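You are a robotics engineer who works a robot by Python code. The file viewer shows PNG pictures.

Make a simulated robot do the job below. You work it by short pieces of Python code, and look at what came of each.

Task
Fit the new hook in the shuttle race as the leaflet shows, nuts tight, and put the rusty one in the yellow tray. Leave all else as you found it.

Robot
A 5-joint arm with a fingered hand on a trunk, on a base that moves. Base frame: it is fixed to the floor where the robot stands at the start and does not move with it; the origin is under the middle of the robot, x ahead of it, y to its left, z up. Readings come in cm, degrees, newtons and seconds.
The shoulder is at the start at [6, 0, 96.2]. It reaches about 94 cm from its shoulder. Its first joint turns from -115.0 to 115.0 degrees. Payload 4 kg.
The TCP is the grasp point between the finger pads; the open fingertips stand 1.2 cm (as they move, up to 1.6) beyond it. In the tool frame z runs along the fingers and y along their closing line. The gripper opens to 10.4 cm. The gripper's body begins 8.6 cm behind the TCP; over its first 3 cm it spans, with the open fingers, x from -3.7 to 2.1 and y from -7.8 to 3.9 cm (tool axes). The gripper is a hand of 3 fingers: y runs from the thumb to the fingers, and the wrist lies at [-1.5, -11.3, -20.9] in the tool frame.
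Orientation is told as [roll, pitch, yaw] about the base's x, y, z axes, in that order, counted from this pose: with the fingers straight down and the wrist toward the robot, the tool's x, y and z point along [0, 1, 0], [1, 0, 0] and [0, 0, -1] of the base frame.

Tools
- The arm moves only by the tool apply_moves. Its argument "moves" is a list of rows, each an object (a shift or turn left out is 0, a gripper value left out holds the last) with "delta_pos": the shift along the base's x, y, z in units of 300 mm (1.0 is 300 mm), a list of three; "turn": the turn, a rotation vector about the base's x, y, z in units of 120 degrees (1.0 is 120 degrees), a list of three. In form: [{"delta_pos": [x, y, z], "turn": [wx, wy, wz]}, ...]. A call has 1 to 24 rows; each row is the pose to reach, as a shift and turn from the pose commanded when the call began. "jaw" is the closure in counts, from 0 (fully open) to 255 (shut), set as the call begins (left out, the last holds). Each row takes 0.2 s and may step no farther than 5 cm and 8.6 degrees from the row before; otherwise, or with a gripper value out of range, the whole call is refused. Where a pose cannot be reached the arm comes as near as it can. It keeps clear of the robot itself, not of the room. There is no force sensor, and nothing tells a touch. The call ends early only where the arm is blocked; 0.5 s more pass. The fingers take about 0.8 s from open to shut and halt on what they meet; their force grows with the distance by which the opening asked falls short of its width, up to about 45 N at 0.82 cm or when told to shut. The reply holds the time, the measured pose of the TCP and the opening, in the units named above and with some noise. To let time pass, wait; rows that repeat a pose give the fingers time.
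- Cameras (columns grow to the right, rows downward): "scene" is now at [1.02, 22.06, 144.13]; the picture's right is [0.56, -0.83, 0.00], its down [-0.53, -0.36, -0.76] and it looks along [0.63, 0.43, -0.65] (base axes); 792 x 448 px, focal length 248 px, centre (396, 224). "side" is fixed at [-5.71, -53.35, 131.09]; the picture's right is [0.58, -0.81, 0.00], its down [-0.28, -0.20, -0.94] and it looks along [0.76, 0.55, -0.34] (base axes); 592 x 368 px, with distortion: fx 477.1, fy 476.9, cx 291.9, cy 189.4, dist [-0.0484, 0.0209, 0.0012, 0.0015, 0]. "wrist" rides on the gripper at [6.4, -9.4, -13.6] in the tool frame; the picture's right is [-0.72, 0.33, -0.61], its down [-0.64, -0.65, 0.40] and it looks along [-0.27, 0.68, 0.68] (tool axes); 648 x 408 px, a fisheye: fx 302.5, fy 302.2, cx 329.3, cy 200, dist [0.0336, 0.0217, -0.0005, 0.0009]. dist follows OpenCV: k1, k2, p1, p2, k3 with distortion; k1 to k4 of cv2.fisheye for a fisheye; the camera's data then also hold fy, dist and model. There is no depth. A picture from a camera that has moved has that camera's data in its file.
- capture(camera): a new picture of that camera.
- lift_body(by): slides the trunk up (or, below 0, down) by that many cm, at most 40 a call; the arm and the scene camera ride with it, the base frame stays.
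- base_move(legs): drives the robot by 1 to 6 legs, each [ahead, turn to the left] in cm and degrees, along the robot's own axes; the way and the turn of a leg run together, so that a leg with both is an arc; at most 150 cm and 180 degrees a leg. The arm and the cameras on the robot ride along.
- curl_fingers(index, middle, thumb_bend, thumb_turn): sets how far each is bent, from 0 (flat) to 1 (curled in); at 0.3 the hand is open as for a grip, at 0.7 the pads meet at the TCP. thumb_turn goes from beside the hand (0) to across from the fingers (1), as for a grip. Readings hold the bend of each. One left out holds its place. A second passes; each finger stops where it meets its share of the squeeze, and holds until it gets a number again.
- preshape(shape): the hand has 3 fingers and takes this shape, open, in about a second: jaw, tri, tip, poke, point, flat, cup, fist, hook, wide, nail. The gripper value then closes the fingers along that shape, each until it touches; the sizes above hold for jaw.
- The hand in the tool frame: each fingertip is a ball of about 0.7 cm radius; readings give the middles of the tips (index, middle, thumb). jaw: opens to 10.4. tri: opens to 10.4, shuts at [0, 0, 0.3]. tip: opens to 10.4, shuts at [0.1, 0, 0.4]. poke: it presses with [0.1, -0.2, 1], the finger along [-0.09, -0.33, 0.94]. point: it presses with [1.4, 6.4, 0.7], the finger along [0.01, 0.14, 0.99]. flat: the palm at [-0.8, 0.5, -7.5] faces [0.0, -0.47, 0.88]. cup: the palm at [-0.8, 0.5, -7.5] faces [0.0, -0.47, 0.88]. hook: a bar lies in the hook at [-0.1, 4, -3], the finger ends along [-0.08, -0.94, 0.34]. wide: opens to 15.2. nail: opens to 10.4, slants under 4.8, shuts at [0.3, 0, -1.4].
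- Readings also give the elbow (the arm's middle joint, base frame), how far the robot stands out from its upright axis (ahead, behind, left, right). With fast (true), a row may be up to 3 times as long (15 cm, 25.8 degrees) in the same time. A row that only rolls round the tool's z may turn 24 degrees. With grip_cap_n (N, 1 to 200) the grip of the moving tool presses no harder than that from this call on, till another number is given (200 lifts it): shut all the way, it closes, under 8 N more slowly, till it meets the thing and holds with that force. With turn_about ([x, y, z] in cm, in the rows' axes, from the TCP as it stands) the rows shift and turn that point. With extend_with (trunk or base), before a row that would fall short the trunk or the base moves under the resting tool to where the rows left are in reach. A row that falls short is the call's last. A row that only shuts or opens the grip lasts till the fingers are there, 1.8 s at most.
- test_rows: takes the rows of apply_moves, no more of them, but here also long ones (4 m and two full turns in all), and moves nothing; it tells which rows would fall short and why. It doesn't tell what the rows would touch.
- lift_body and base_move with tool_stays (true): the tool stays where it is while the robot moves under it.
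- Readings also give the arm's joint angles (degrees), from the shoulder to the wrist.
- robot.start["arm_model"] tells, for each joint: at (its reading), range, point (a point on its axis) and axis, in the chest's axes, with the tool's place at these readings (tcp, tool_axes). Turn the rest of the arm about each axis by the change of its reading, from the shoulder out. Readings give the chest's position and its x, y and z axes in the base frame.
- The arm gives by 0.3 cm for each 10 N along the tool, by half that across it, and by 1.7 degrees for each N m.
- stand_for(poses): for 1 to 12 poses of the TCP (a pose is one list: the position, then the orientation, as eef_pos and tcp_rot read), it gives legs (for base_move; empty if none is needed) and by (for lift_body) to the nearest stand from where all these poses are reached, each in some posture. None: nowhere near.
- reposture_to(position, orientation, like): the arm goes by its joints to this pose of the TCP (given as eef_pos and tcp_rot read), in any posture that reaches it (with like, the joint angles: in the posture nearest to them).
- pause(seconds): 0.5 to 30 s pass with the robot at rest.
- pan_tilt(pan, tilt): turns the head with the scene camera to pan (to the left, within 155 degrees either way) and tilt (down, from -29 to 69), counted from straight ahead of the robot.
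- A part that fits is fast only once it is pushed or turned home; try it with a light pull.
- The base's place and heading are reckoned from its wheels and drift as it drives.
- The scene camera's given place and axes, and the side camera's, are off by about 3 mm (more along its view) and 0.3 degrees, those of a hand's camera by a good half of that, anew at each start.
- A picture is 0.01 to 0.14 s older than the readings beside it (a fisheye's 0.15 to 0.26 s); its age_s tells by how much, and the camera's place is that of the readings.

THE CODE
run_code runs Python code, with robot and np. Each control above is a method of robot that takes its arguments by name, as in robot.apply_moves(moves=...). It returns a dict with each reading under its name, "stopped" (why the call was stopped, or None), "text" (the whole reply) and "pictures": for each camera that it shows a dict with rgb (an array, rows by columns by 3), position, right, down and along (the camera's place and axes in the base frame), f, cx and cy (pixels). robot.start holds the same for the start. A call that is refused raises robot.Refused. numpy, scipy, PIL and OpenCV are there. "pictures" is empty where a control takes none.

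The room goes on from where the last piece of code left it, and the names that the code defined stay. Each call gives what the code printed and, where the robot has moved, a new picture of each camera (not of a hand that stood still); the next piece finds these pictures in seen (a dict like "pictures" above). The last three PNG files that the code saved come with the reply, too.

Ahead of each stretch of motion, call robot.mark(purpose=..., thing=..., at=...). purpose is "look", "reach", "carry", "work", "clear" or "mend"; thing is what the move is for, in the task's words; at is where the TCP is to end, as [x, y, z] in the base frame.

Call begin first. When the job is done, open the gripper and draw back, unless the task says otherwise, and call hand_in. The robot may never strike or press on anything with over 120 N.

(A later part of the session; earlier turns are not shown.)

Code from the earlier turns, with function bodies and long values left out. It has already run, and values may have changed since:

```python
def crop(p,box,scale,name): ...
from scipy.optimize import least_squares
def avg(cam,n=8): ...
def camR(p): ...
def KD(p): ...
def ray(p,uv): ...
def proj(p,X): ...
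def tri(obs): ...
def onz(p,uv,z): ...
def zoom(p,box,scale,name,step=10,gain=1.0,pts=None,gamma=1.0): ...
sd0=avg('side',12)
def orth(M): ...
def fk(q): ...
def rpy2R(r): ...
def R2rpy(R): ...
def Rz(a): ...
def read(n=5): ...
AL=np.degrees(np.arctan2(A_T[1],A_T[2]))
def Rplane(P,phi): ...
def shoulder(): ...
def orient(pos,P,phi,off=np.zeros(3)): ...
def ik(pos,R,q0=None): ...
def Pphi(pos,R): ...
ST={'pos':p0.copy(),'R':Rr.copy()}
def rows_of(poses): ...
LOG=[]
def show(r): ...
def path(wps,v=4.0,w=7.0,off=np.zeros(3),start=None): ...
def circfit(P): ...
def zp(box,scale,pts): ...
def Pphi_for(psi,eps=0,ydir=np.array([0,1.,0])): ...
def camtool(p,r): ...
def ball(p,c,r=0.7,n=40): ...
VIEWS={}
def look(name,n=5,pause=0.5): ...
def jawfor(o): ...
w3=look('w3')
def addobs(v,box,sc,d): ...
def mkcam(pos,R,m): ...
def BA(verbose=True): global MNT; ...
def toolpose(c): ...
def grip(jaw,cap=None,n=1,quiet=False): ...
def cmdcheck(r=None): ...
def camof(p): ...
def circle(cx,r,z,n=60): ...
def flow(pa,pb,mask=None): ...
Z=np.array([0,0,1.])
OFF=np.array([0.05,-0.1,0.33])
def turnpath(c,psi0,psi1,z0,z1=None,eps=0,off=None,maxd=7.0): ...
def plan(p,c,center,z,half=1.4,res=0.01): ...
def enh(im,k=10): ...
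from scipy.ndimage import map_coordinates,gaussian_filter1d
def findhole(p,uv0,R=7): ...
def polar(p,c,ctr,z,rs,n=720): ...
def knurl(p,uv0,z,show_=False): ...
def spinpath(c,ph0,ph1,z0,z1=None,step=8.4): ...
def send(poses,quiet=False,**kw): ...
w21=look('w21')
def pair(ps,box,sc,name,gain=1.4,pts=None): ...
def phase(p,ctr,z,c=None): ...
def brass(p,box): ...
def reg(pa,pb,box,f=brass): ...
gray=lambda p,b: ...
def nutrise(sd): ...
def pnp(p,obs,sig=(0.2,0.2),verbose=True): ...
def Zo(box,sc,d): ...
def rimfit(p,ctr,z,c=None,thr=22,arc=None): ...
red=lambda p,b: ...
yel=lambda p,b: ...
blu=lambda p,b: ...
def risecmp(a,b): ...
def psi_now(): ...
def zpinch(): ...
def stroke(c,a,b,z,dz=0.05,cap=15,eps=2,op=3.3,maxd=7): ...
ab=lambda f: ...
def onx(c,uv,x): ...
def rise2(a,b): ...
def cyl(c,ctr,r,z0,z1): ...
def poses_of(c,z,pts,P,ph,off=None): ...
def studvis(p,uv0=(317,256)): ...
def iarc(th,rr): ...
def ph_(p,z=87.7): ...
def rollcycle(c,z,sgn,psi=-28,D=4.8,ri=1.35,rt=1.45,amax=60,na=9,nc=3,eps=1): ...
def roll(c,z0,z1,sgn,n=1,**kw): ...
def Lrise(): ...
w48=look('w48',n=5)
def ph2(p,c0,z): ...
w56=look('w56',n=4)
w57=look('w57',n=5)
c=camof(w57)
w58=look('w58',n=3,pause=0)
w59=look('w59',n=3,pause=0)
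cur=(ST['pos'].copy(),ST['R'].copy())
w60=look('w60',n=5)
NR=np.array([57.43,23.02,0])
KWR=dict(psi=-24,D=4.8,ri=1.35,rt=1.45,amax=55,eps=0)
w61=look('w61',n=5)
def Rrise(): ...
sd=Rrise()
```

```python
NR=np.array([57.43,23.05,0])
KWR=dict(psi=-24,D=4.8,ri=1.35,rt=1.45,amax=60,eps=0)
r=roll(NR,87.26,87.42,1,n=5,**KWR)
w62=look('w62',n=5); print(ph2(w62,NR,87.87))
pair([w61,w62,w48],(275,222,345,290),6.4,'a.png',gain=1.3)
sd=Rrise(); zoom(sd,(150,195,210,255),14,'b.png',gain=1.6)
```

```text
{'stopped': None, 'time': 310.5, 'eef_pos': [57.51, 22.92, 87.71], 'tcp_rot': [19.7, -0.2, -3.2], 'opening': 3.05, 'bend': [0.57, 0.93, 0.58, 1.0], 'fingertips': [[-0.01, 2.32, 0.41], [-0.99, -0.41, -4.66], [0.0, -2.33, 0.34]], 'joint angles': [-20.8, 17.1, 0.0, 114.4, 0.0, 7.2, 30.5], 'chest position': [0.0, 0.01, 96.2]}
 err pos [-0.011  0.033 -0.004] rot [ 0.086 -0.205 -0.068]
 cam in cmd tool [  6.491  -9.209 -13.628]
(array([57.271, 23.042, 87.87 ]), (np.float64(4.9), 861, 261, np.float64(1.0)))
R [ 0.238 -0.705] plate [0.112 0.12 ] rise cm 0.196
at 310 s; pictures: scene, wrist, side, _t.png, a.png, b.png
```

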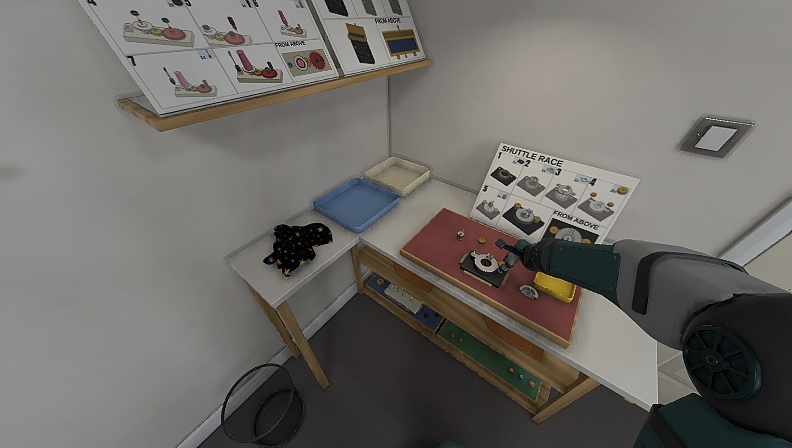

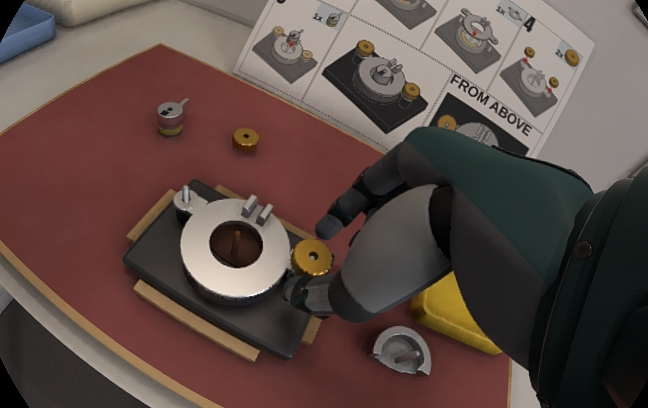

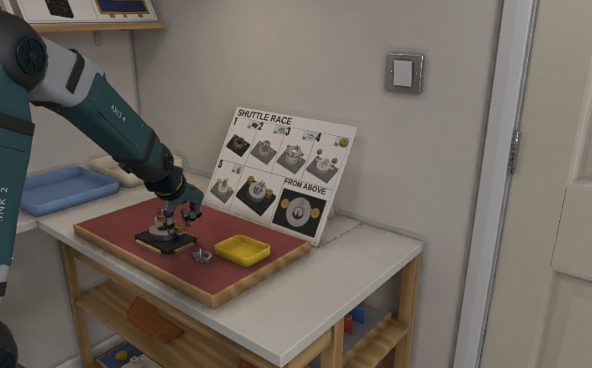

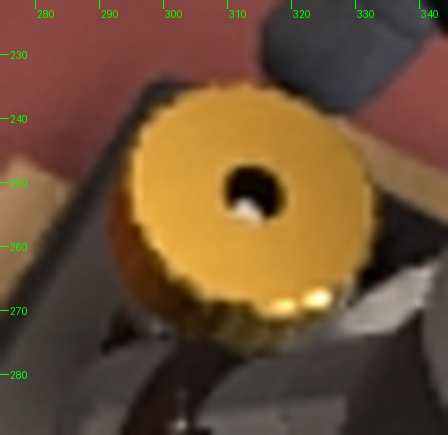

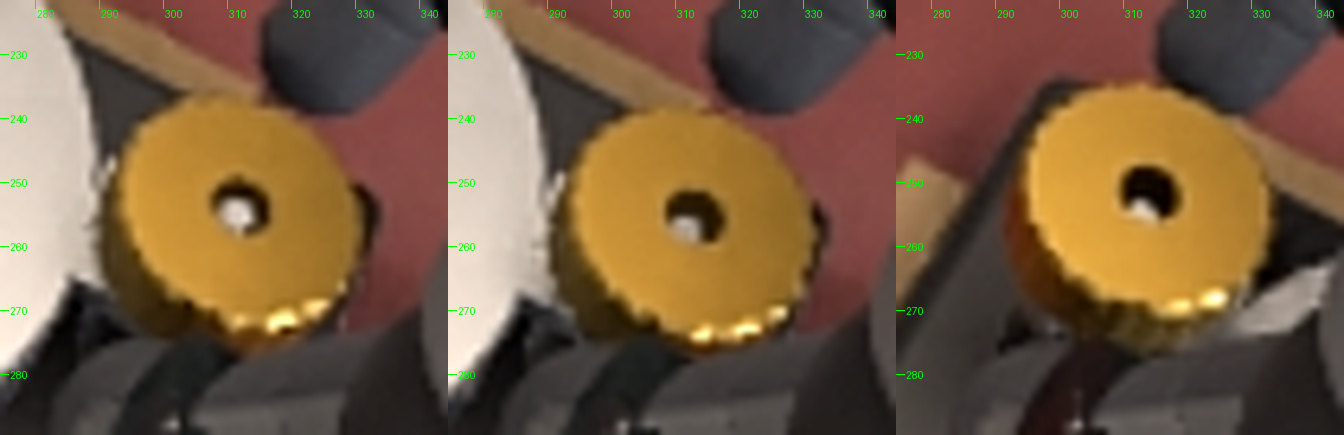

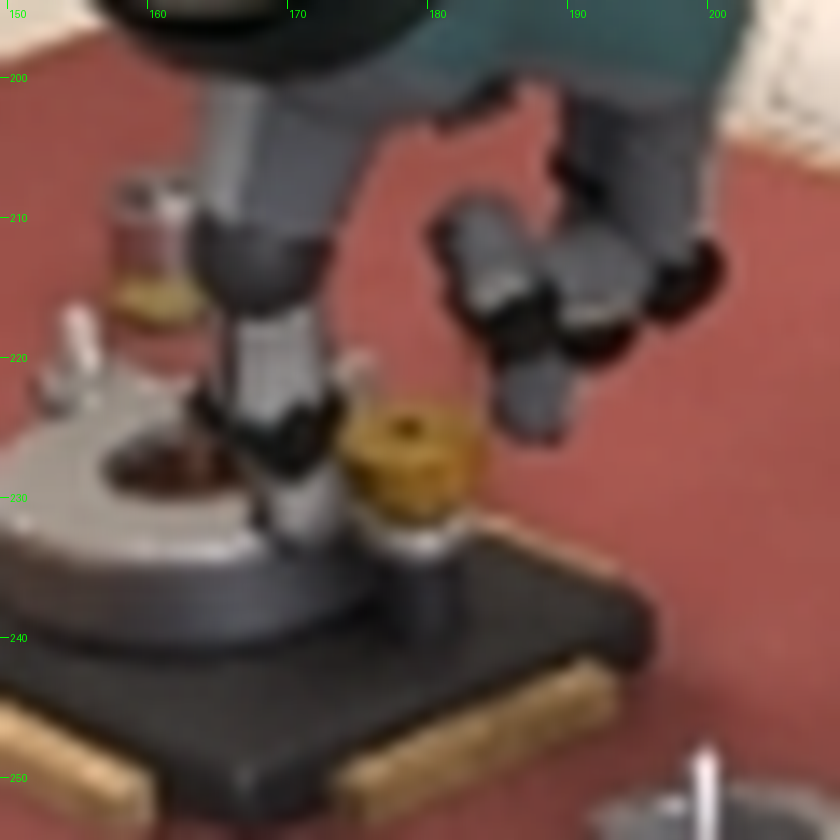

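```python
NR=np.array([57.37,23.05,0])
r=send(turnpath(NR,-24,0,87.42,87.35,eps=0,maxd=8.3),quiet=True)
r=grip(255,8,quiet=True)
w63=look('w63',n=3)
r=send(path([(NR+Z*87.72,AL,0,0.2)],off=OFF),quiet=True)
w64=look('w64',n=3)
pair([w63,w64],(265,222,345,295),8,'a.png',gain=1.7)
```

```text
{'stopped': None, 'time': 313.5, 'eef_pos': [57.64, 23.13, 87.56], 'tcp_rot': [-0.1, 0.1, 22.8], 'opening': 2.0, 'bend': [0.63, 0.99, 0.62, 1.0], 'fingertips': [[-0.03, 1.49, 0.43], [-0.94, -0.37, -5.51], [-0.01, -1.8, 0.29]], 'joint angles': [-22.6, 19.2, 0.0, 107.9, 0.0, 16.0, -0.1], 'chest position': [0.01, 0.01, 96.2]}
 err pos [ 0.158  0.088 -0.12 ] rot [-0.131  0.054  0.163]
 cam in cmd tool [  6.359  -9.149 -13.58 ]
{'stopped': None, 'time': 314.7, 'eef_pos': [57.69, 23.01, 87.8], 'tcp_rot': [-0.1, 0.1, 22.8], 'opening': 1.95, 'bend': [0.63, 1.0, 0.62, 1.0], 'fingertips': [[-0.03, 1.49, 0.43], [-0.96, -0.27, -5.9], [0.1, -1.87, 0.38]], 'joint angles': [-22.5, 19.1, 0.0, 107.8, 0.0, 16.2, -0.2], 'chest position': [0.02, 0.03, 96.2]}
 err pos [ 0.208 -0.032 -0.25 ] rot [-0.131  0.054  0.163]
 cam in cmd tool [  6.358  -8.965 -13.32 ]
at 315 s; pictures: scene, wrist, side, _t.png, a.png
```

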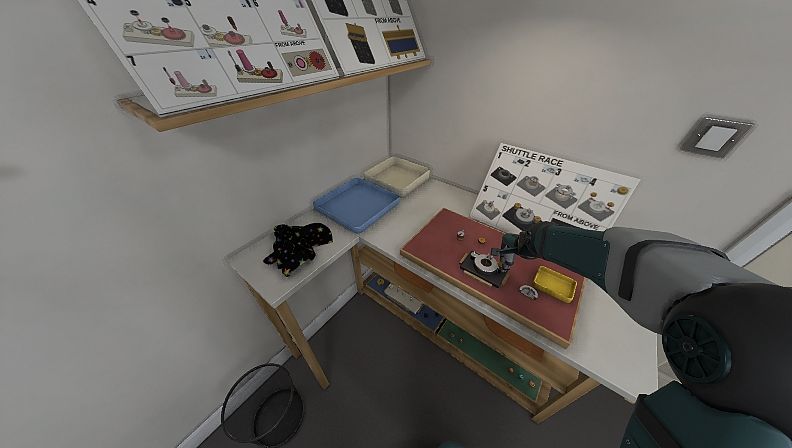

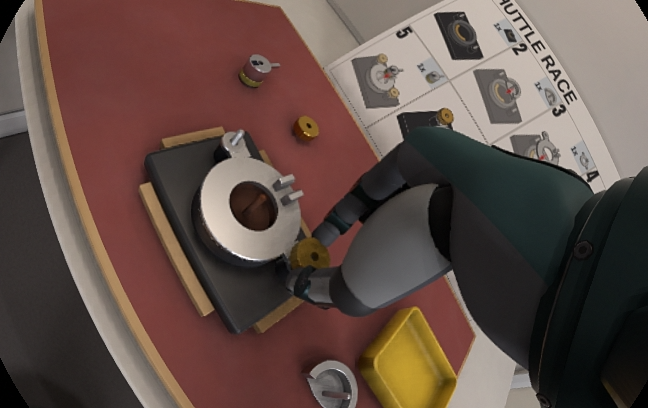

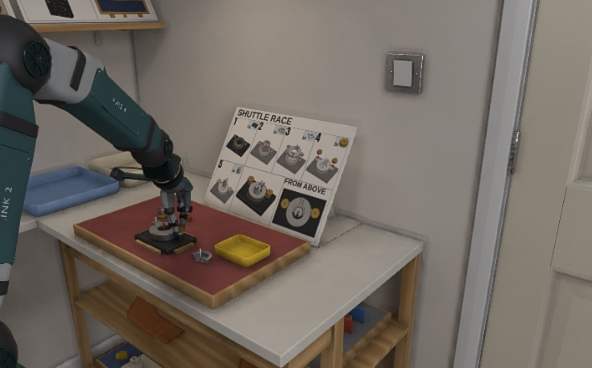

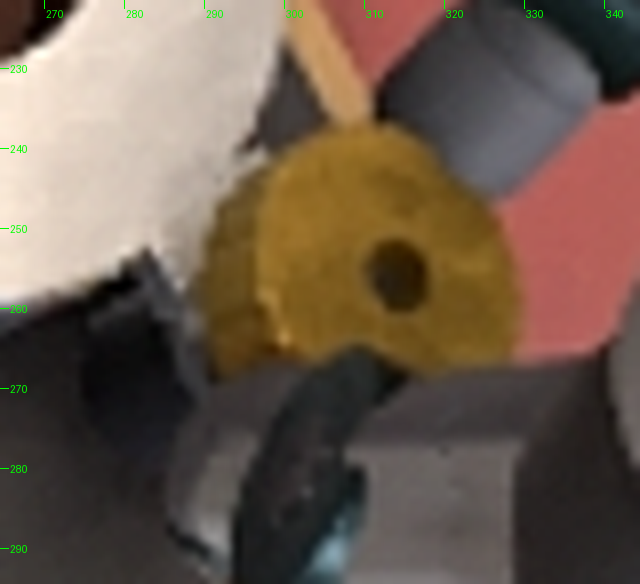

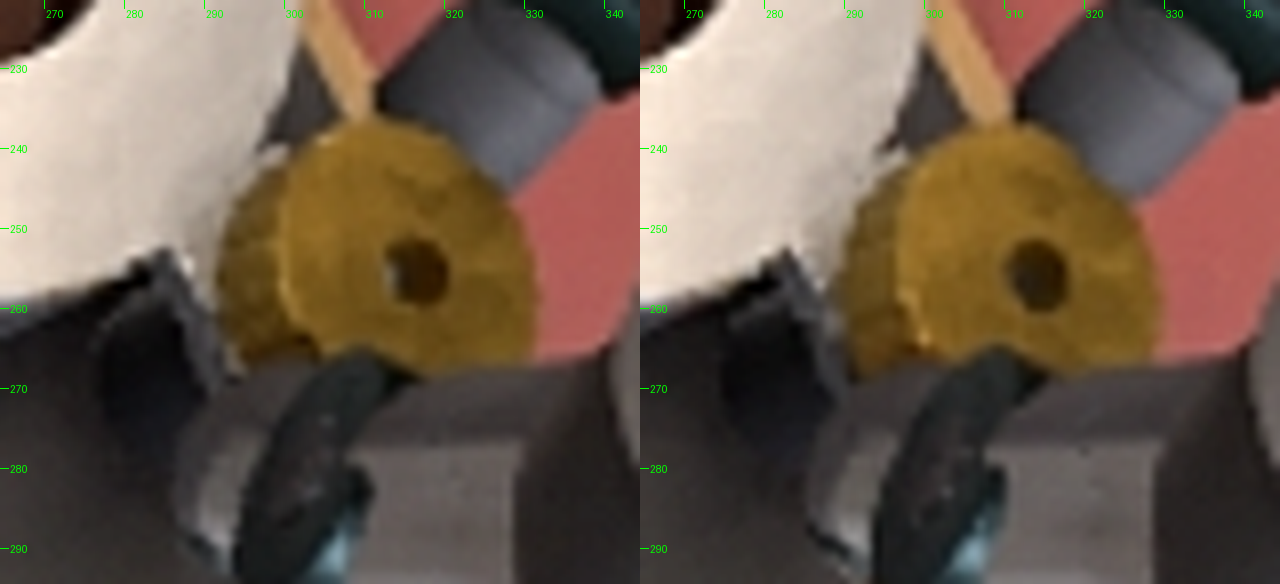

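```python
NR=np.array([57.4,23.04,0])
cur=(ST['pos'].copy(),ST['R'].copy())
r=send([cur]+turnpath(NR,0,-24,87.7,87.27,eps=0,maxd=8.3),jaw=jawfor(3.15),quiet=True,grip_cap_n=30)
KWR=dict(psi=-24,D=4.8,ri=1.27,rt=1.37,amax=60,eps=0)
r=roll(NR,87.27,87.33,1,n=3,**KWR)
w65=look('w65',n=5); print(ph2(w65,NR,87.87))
pair([w62,w65,w48],(275,222,345,290),6.4,'a.png',gain=1.3)
sd=Rrise(); zoom(sd,(150,195,210,255),14,'b.png',gain=1.6)
```

```text
{'stopped': None, 'time': 334.2, 'eef_pos': [57.52, 22.91, 87.73], 'tcp_rot': [19.8, -0.2, -3.1], 'opening': 2.98, 'bend': [0.57, 0.93, 0.58, 1.0], 'fingertips': [[-0.02, 2.27, 0.39], [-0.81, -0.39, -4.69], [-0.01, -2.4, 0.32]], 'joint angles': [-20.9, 17.0, 0.0, 114.6, 0.0, 7.0, 30.6], 'chest position': [0.0, 0.01, 96.2]}
 err pos [0.029 0.033 0.106] rot [ 0.186 -0.21   0.031]
 cam in cmd tool [  6.667  -9.311 -13.512]
(array([57.496, 23.001, 87.87 ]), (np.float64(0.4), 761, 338, np.float64(1.0)))
R [ 0.332 -1.457] plate [0.179 0.065] rise cm 0.362
at 334 s; pictures: scene, wrist, side, _t.png, a.png, b.png
```

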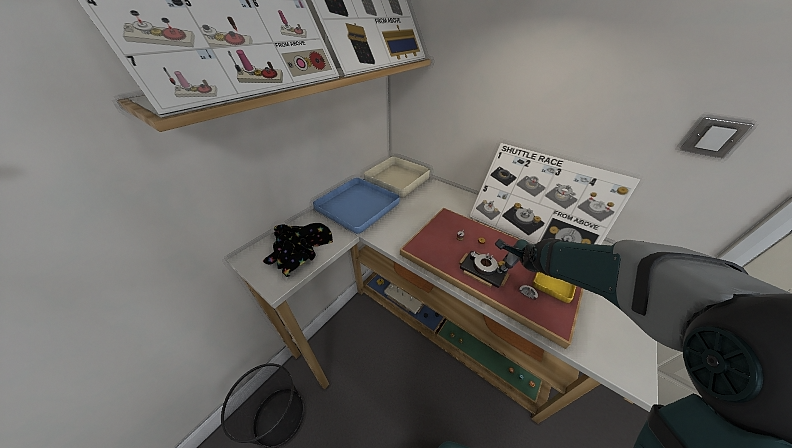

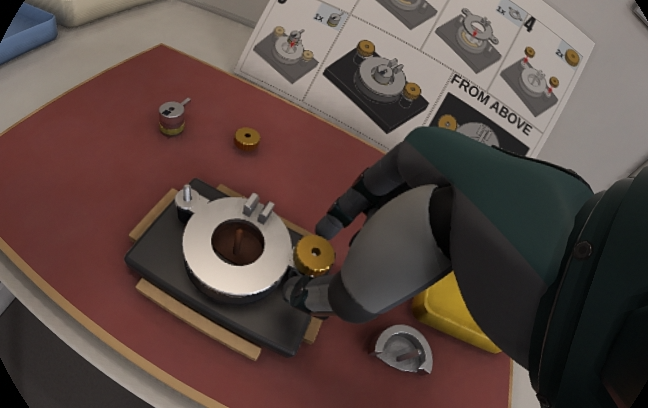

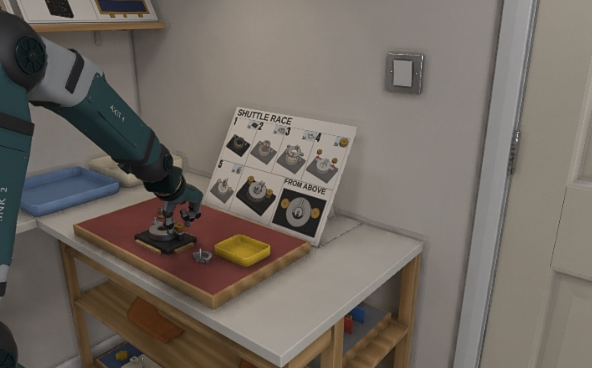

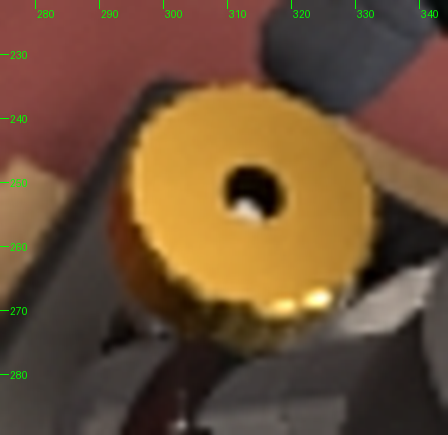

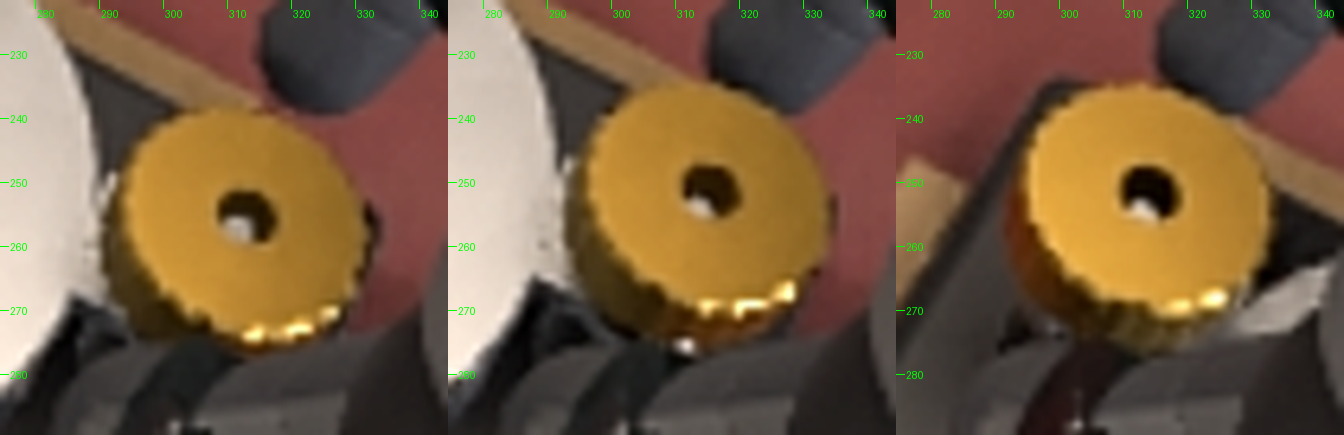

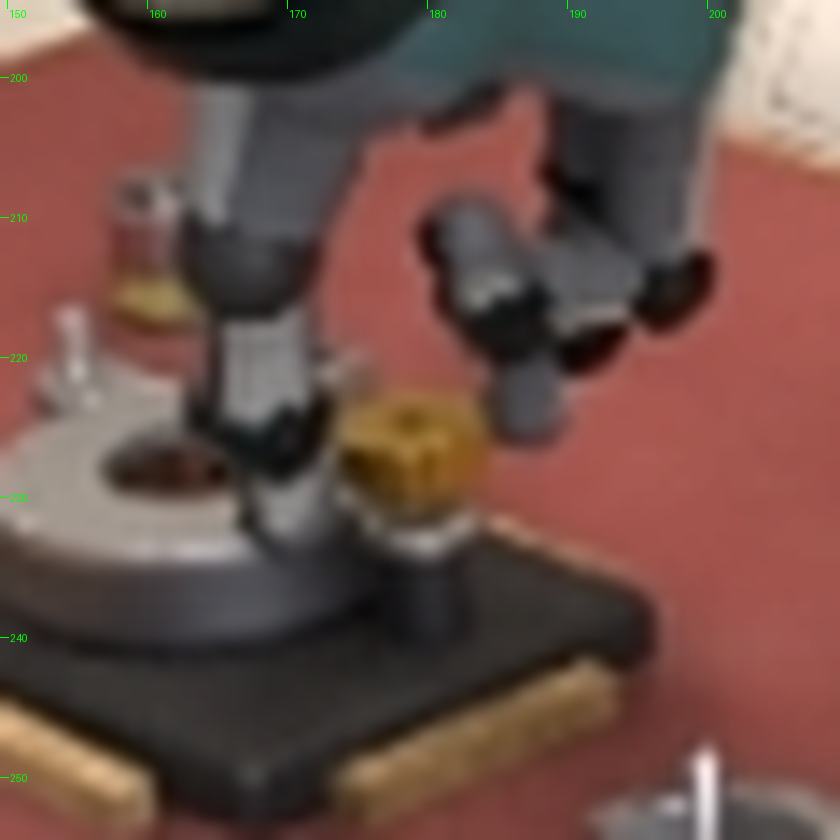

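```python
NR=np.array([57.44,23.0,0])
r=send(turnpath(NR,-24,0,87.33,87.48,eps=0,maxd=8.3),quiet=True)
r=grip(255,8,quiet=True)
w66=look('w66',n=3)
r=send(path([(NR+Z*87.9,AL,0,0.21)],off=OFF),quiet=True)
w67=look('w67',n=3)
pair([w66,w67],(265,222,345,295),8,'a.png',gain=1.7)
```

```text
{'stopped': None, 'time': 337.2, 'eef_pos': [57.75, 23.14, 87.7], 'tcp_rot': [-0.1, 0.1, 22.4], 'opening': 1.83, 'bend': [0.63, 0.98, 0.62, 1.0], 'fingertips': [[0.02, 1.55, 0.36], [-0.81, -0.32, -5.6], [0.07, -1.72, 0.33]], 'joint angles': [-22.5, 19.2, 0.0, 107.7, 0.0, 16.1, 0.0], 'chest position': [0.02, 0.02, 96.2]}
 err pos [ 0.198  0.148 -0.11 ] rot [-0.131  0.054 -0.163]
 cam in cmd tool [  6.433  -9.154 -13.55 ]
{'stopped': None, 'time': 338.4, 'eef_pos': [57.79, 23.11, 87.93], 'tcp_rot': [-0.1, 0.1, 22.4], 'opening': 1.79, 'bend': [0.63, 1.0, 0.62, 1.0], 'fingertips': [[0.02, 1.55, 0.36], [-0.86, -0.25, -5.85], [0.07, -1.72, 0.33]], 'joint angles': [-22.5, 18.9, 0.0, 107.6, 0.0, 16.5, 0.0], 'chest position': [0.04, 0.03, 96.2]}
 err pos [ 0.238  0.118 -0.3  ] rot [-0.131  0.054 -0.163]
 cam in cmd tool [  6.497  -9.073 -13.46 ]
at 338 s; pictures: scene, wrist, side, _t.png, a.png
```

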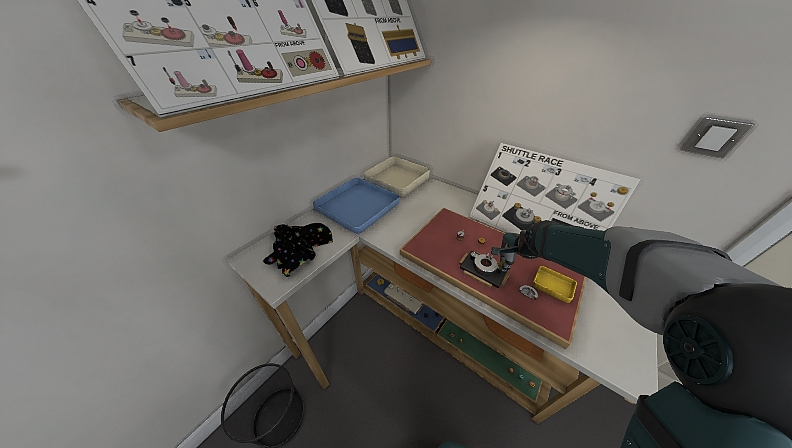

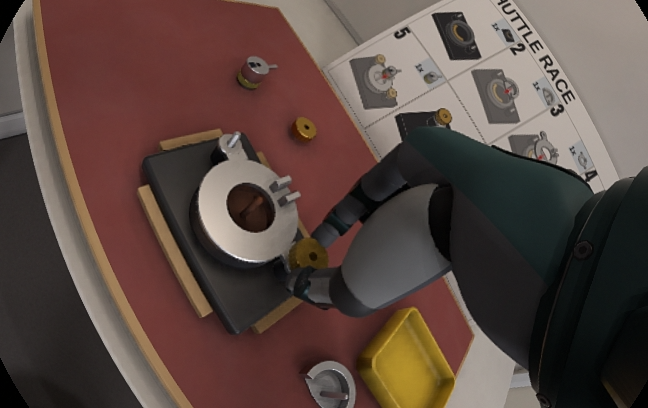

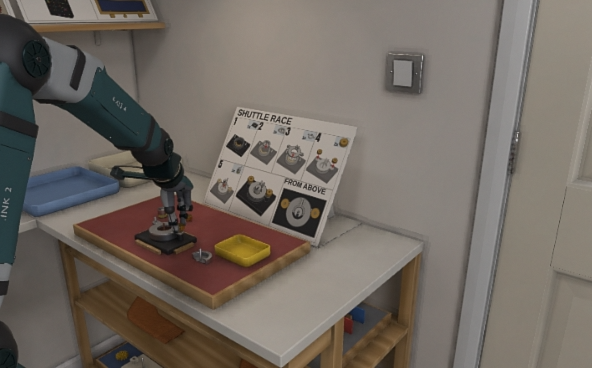

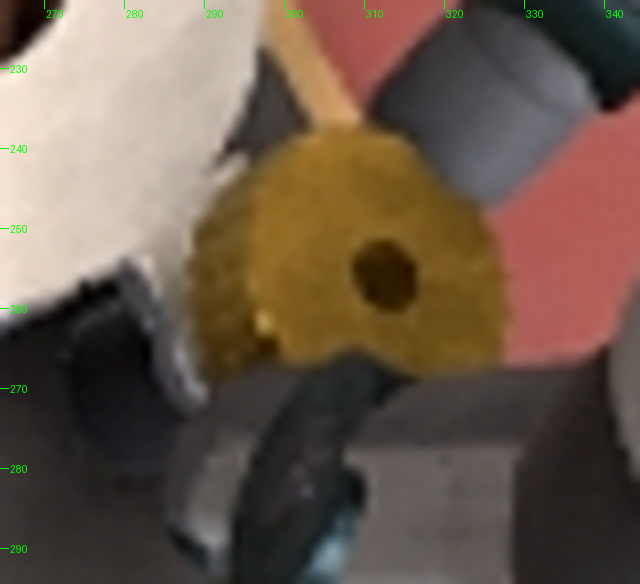

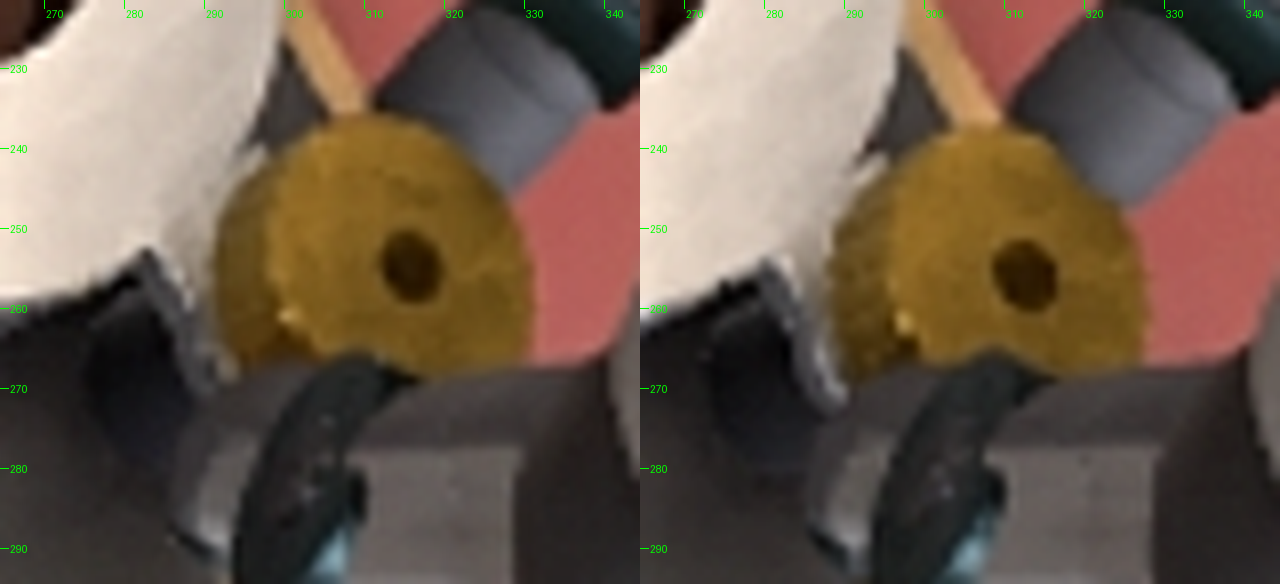

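```python
NR=np.array([57.42,23.03,0])
cur=(ST['pos'].copy(),ST['R'].copy())
r=send([cur]+turnpath(NR,0,-24,87.85,87.35,eps=0,maxd=8.3),jaw=jawfor(3.15),quiet=True,grip_cap_n=30)
r=roll(NR,87.35,87.38,1,n=2,**KWR)
w68=look('w68',n=5); print(ph2(w68,NR,87.92))
pair([w65,w68,w48],(275,222,345,290),6.4,'a.png',gain=1.3)
sd=Rrise(); zoom(sd,(150,195,210,255),14,'b.png',gain=1.6)
```

```text
{'stopped': None, 'time': 352.9, 'eef_pos': [57.64, 23.08, 87.64], 'tcp_rot': [19.6, 0.0, -3.1], 'opening': 3.09, 'bend': [0.57, 0.93, 0.58, 1.0], 'fingertips': [[0.06, 2.29, 0.41], [-0.93, -0.48, -4.76], [0.01, -2.39, 0.29]], 'joint angles': [-20.9, 17.2, 0.0, 114.3, 0.0, 7.1, 30.6], 'chest position': [0.0, 0.01, 96.2]}
 err pos [ 0.129  0.213 -0.034] rot [-0.003  0.     0.047]
 cam in cmd tool [  6.621  -9.409 -13.497]
(array([57.452, 22.975, 87.92 ]), (np.float64(11.5), 797, 481, np.float64(1.0)))
R [ 0.169 -1.535] plate [0.158 0.055] rise cm 0.379
at 353 s; pictures: scene, wrist, side, _t.png, a.png, b.png
```

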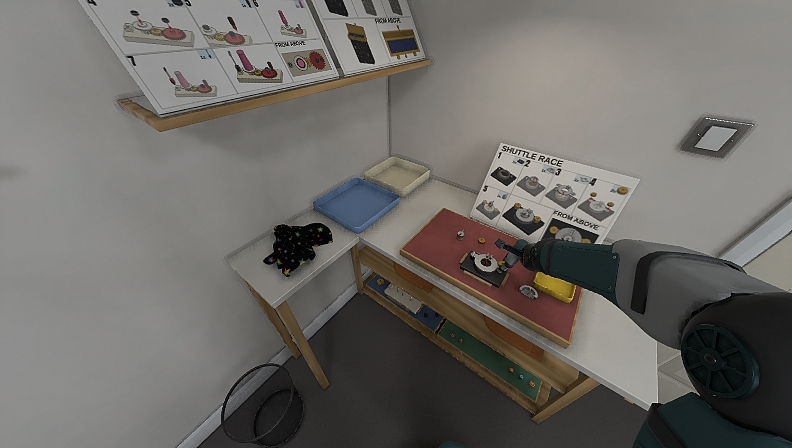

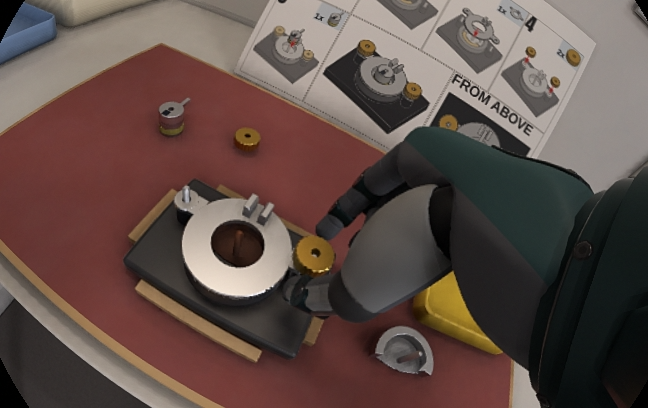

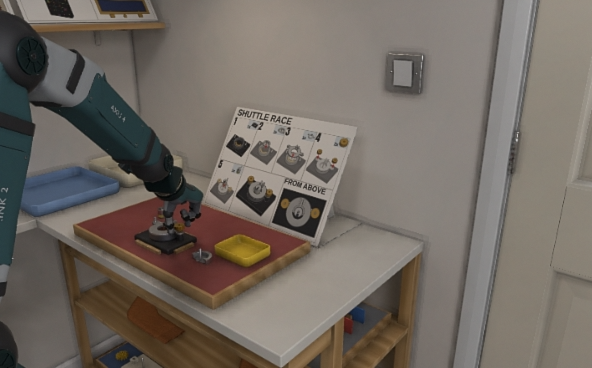

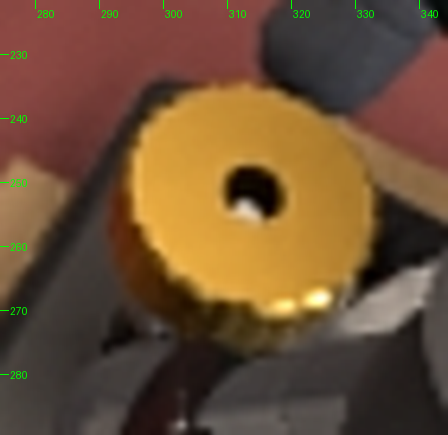

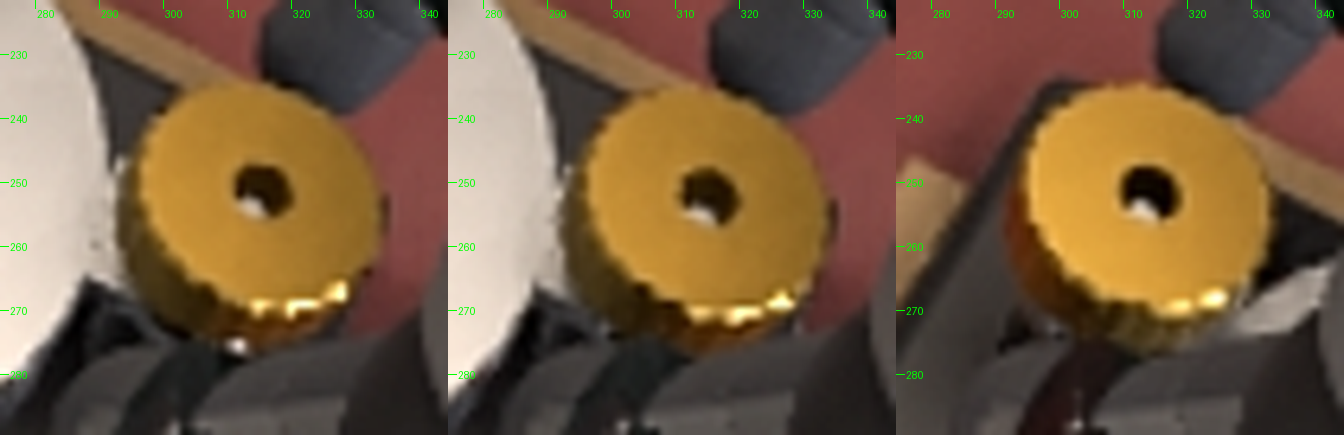

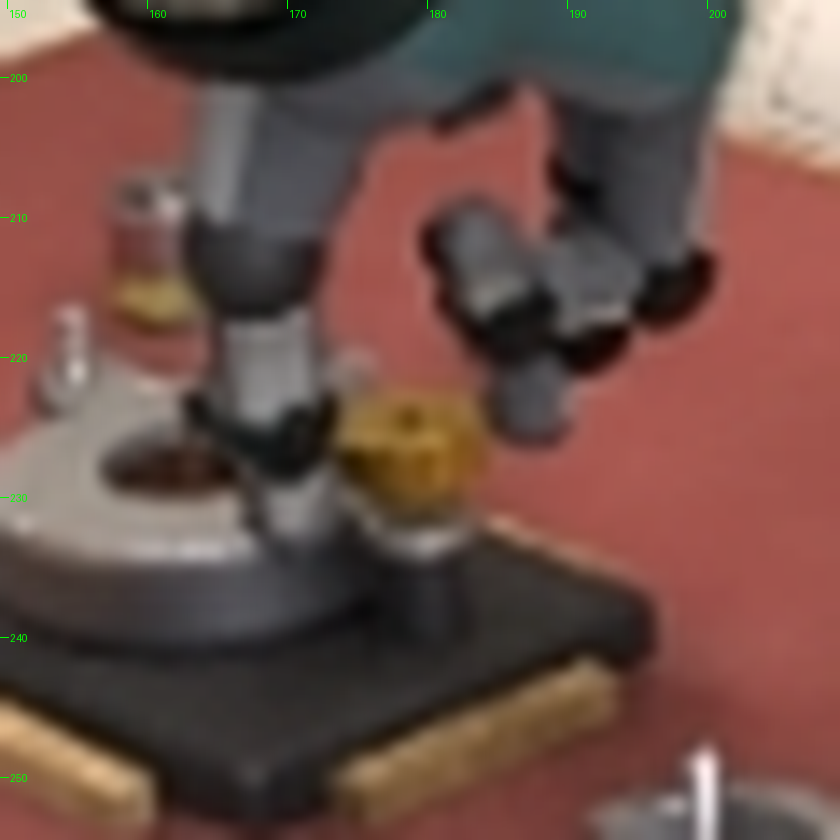

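```python
NR=np.array([57.42,22.99,0])
r=send(turnpath(NR,-24,-20,87.38,87.42,eps=0,maxd=8.3),quiet=True)
r=grip(255,10,quiet=True)
r=send(turnpath(NR,-20,0,87.42,87.55,eps=0,maxd=5)+path([(NR+Z*87.9,AL,0,0.18)],off=OFF,start=(NR+Z*87.55,AL,0)),quiet=True)
w69=look('w69',n=3)
pair([w66,w69],(265,222,345,295),8,'a.png',gain=1.7)
```

```text
{'stopped': None, 'time': 357.2, 'eef_pos': [57.55, 23.04, 88.17], 'tcp_rot': [0.2, 0.1, 22.4], 'opening': 1.95, 'bend': [0.63, 1.0, 0.63, 1.0], 'fingertips': [[0.08, 1.61, 0.41], [-0.88, -0.29, -5.92], [0.08, -1.7, 0.3]], 'joint angles': [-22.5, 18.8, 0.0, 107.5, 0.0, 16.8, 0.1], 'chest position': [0.0, 0.01, 96.2]}
 err pos [ 0.018  0.058 -0.06 ] rot [ 0.147  0.169 -0.162]
 cam in cmd tool [  6.512  -9.11  -13.58 ]
at 357 s; pictures: scene, wrist, side, _t.png, a.png
```

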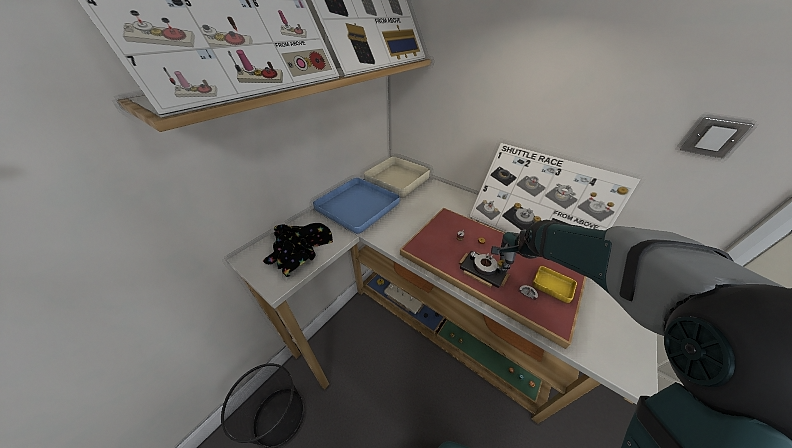

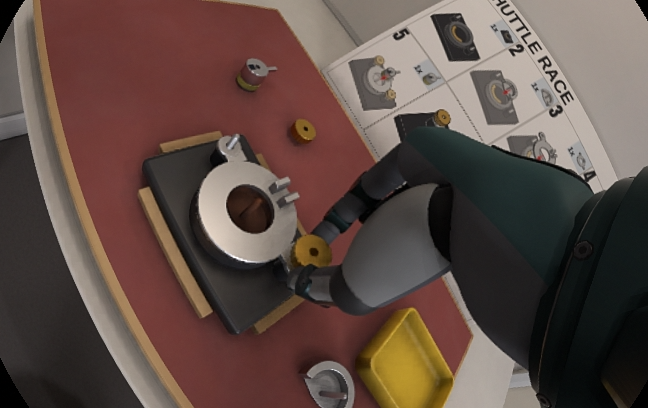

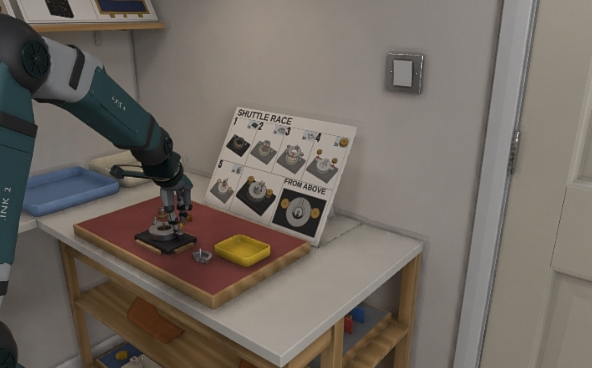

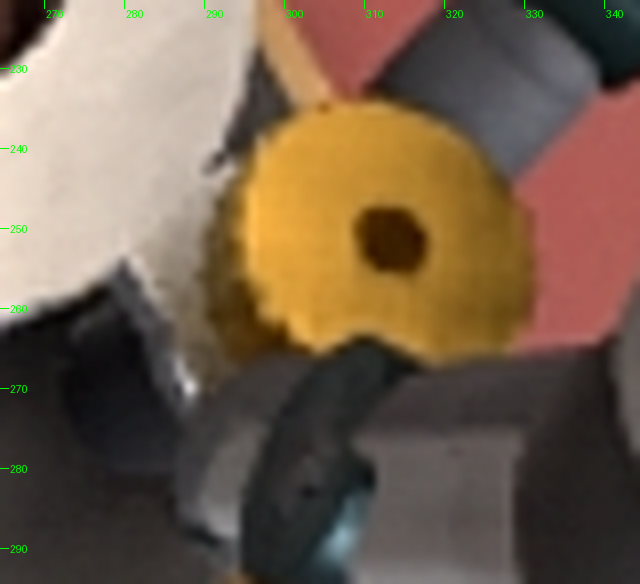

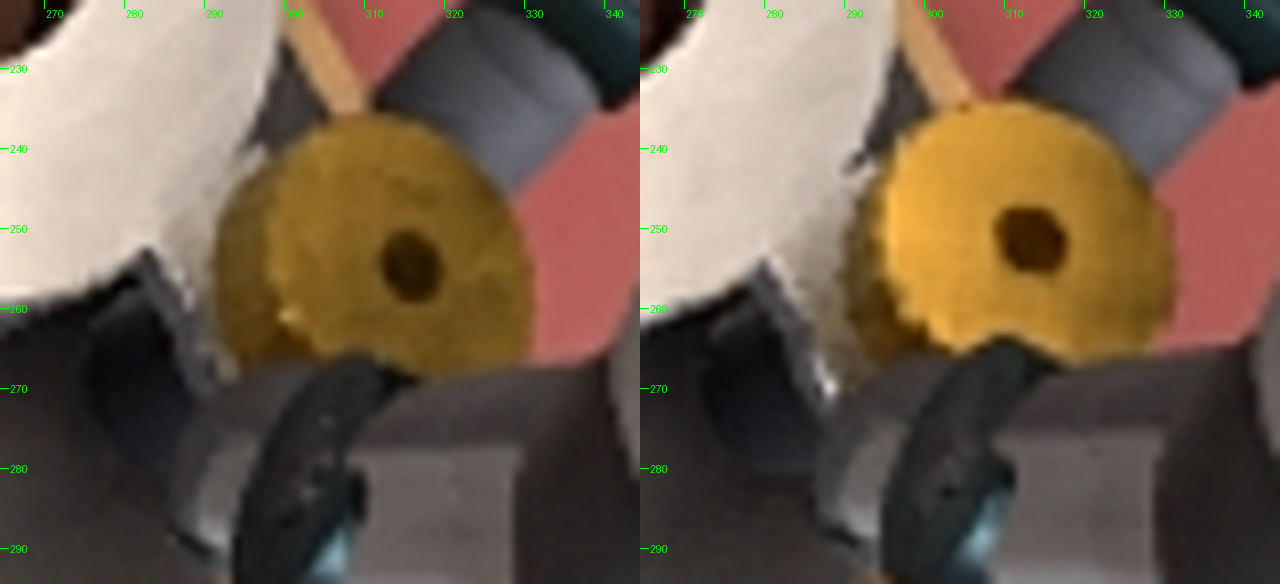

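```python
robot.mark(purpose='carry',thing='right nut',at=[68,24,84.2])
PR=np.array([68.0,24.0,0]); Pa,pha,_=Pphi_for(-19,0)
r=send(path([(NR+Z*88.8,AL,0,0.35),(NR+Z*89.8,AL,6,0.7),(np.array([62,23.5,90]),Pa,pha,2.3),(np.array([66.5,24,88.5]),Pa,pha,2.5),(PR+Z*86.5,Pa,pha,1.5),(PR+Z*84.6,Pa,pha,0.8),(PR+Z*83.85,Pa,pha,0.25)],off=OFF),quiet=True)
w70=look('w70',n=4)
pair([w68,w70],(265,222,345,295),8,'a.png',gain=1.5)
```

```text
{'stopped': None, 'time': 361.7, 'eef_pos': [68.15, 23.96, 84.26], 'tcp_rot': [15.1, 0.0, -0.3], 'opening': 1.78, 'bend': [0.62, 1.0, 0.63, 1.0], 'fingertips': [[0.04, 1.51, 0.39], [-0.9, -0.24, -5.93], [0.08, -1.7, 0.3]], 'joint angles': [-18.7, 35.5, 0.0, 90.3, 0.0, 14.9, 24.1], 'chest position': [0.01, 0.01, 96.2]}
 err pos [0.051 0.095 0.104] rot [ 0.062 -0.     0.045]
 cam in cmd tool [  6.573  -9.186 -13.522]
at 362 s; pictures: scene, wrist, side, _t.png, a.png
```

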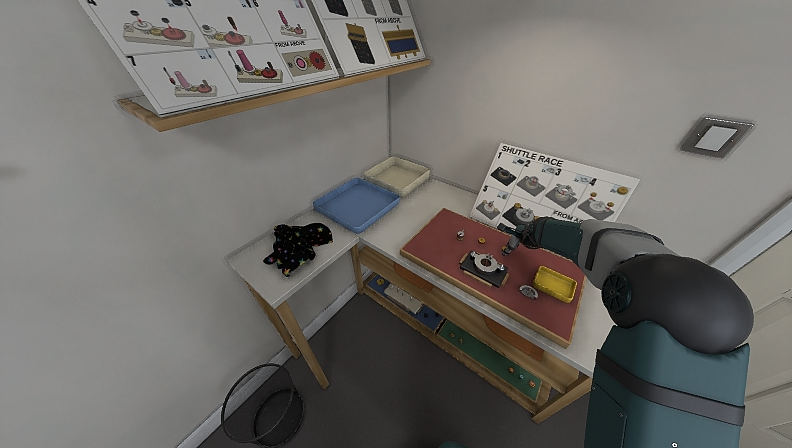

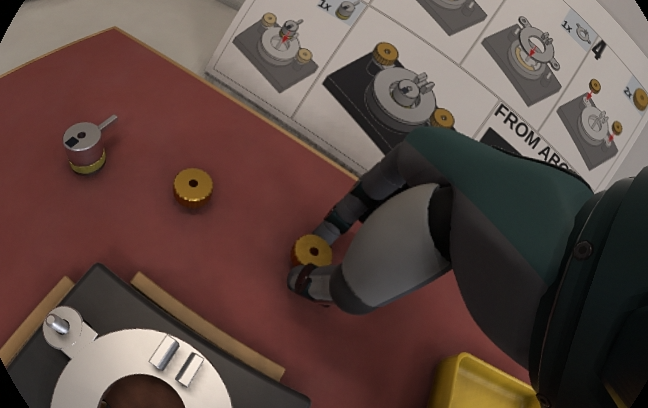

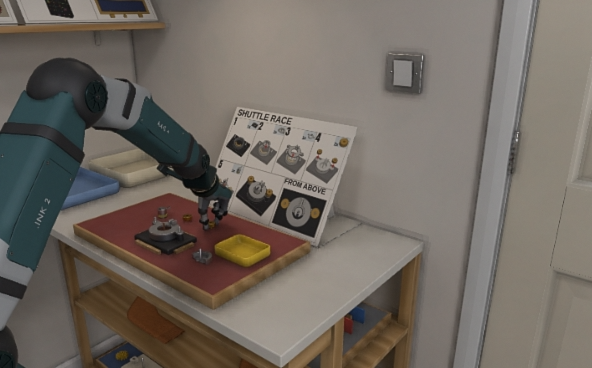

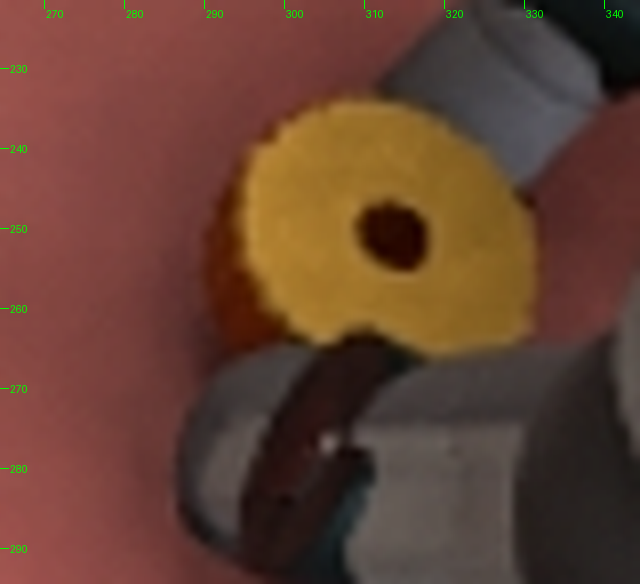

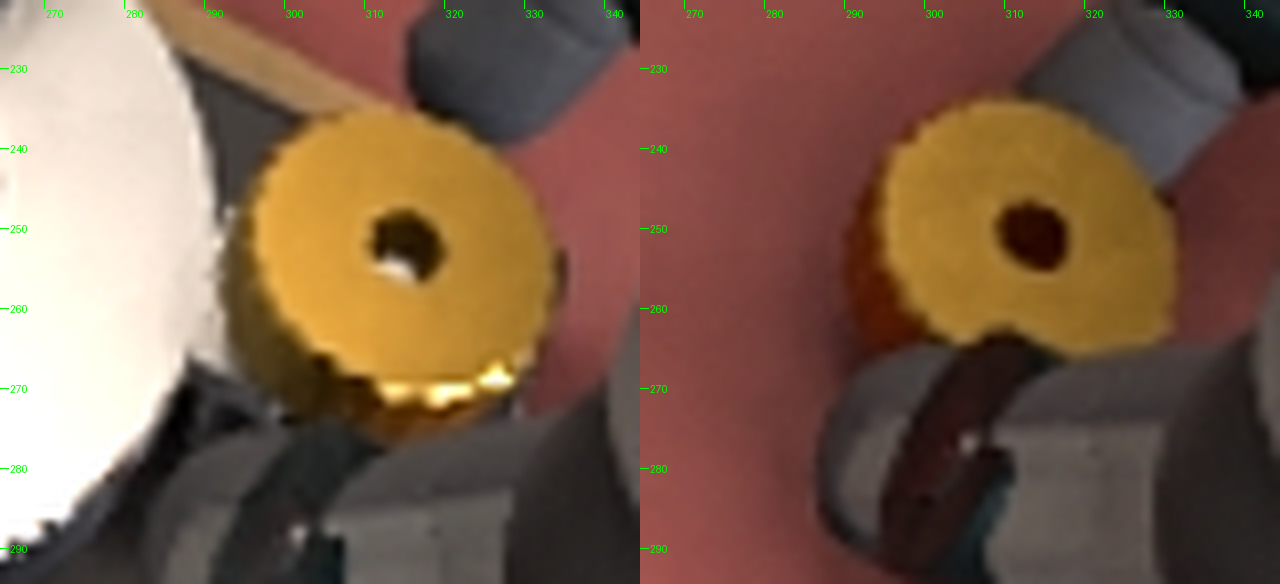

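```python
robot.mark(purpose='clear',thing='right nut',at=[68,24,87])
r=grip(jawfor(3.4),quiet=True)
r=send(path([(PR+Z*85,None,None,0.6),(PR+[-1,0.5,0]+Z*90.5,AL,10,2.0)],off=OFF),quiet=True)
w71=look('w71',n=5)
zoom(w71,(60,190,330,408),4.5,'a.png',gain=1.4)
c=VIEWS['w3']['cam']; ctr=np.array([56.83,27.51])
zoom(w3,(205,205,275,335),9,'b.png',gain=2.5,pts=np.vstack([proj(c,circle(ctr,3.42,86.27,90)),proj(c,circle(ctr,3.42,85.97,90)),proj(c,circle(ctr,3.42,84.3,90))]))
c=VIEWS['w21']['cam']; ctr=np.array([56.78,27.59])
zoom(w21,(290,90,400,200),9,'c.png',gain=2.2,pts=np.vstack([proj(c,circle(ctr,3.42,86.27,60)),proj(c,circle(ctr,3.42,84.3,60))]))
```

```text
{'stopped': None, 'time': 365.0, 'eef_pos': [67.33, 24.57, 90.72], 'tcp_rot': [6.0, 0.3, 12.0], 'opening': 3.34, 'bend': [0.56, 0.93, 0.57, 1.0], 'fingertips': [[-0.08, 2.41, 0.46], [-0.96, -0.38, -4.73], [-0.08, -2.43, 0.33]], 'joint angles': [-20.0, 31.1, 0.0, 84.4, 0.0, 27.4, 10.0], 'chest position': [0.0, 0.01, 96.2]}
 err pos [ 0.212  0.131 -0.102] rot [ 0.026 -0.116 -0.052]
 cam in cmd tool [  6.47   -9.225 -13.569]
at 365 s; pictures: scene, wrist, side, a.png, b.png, c.png
```

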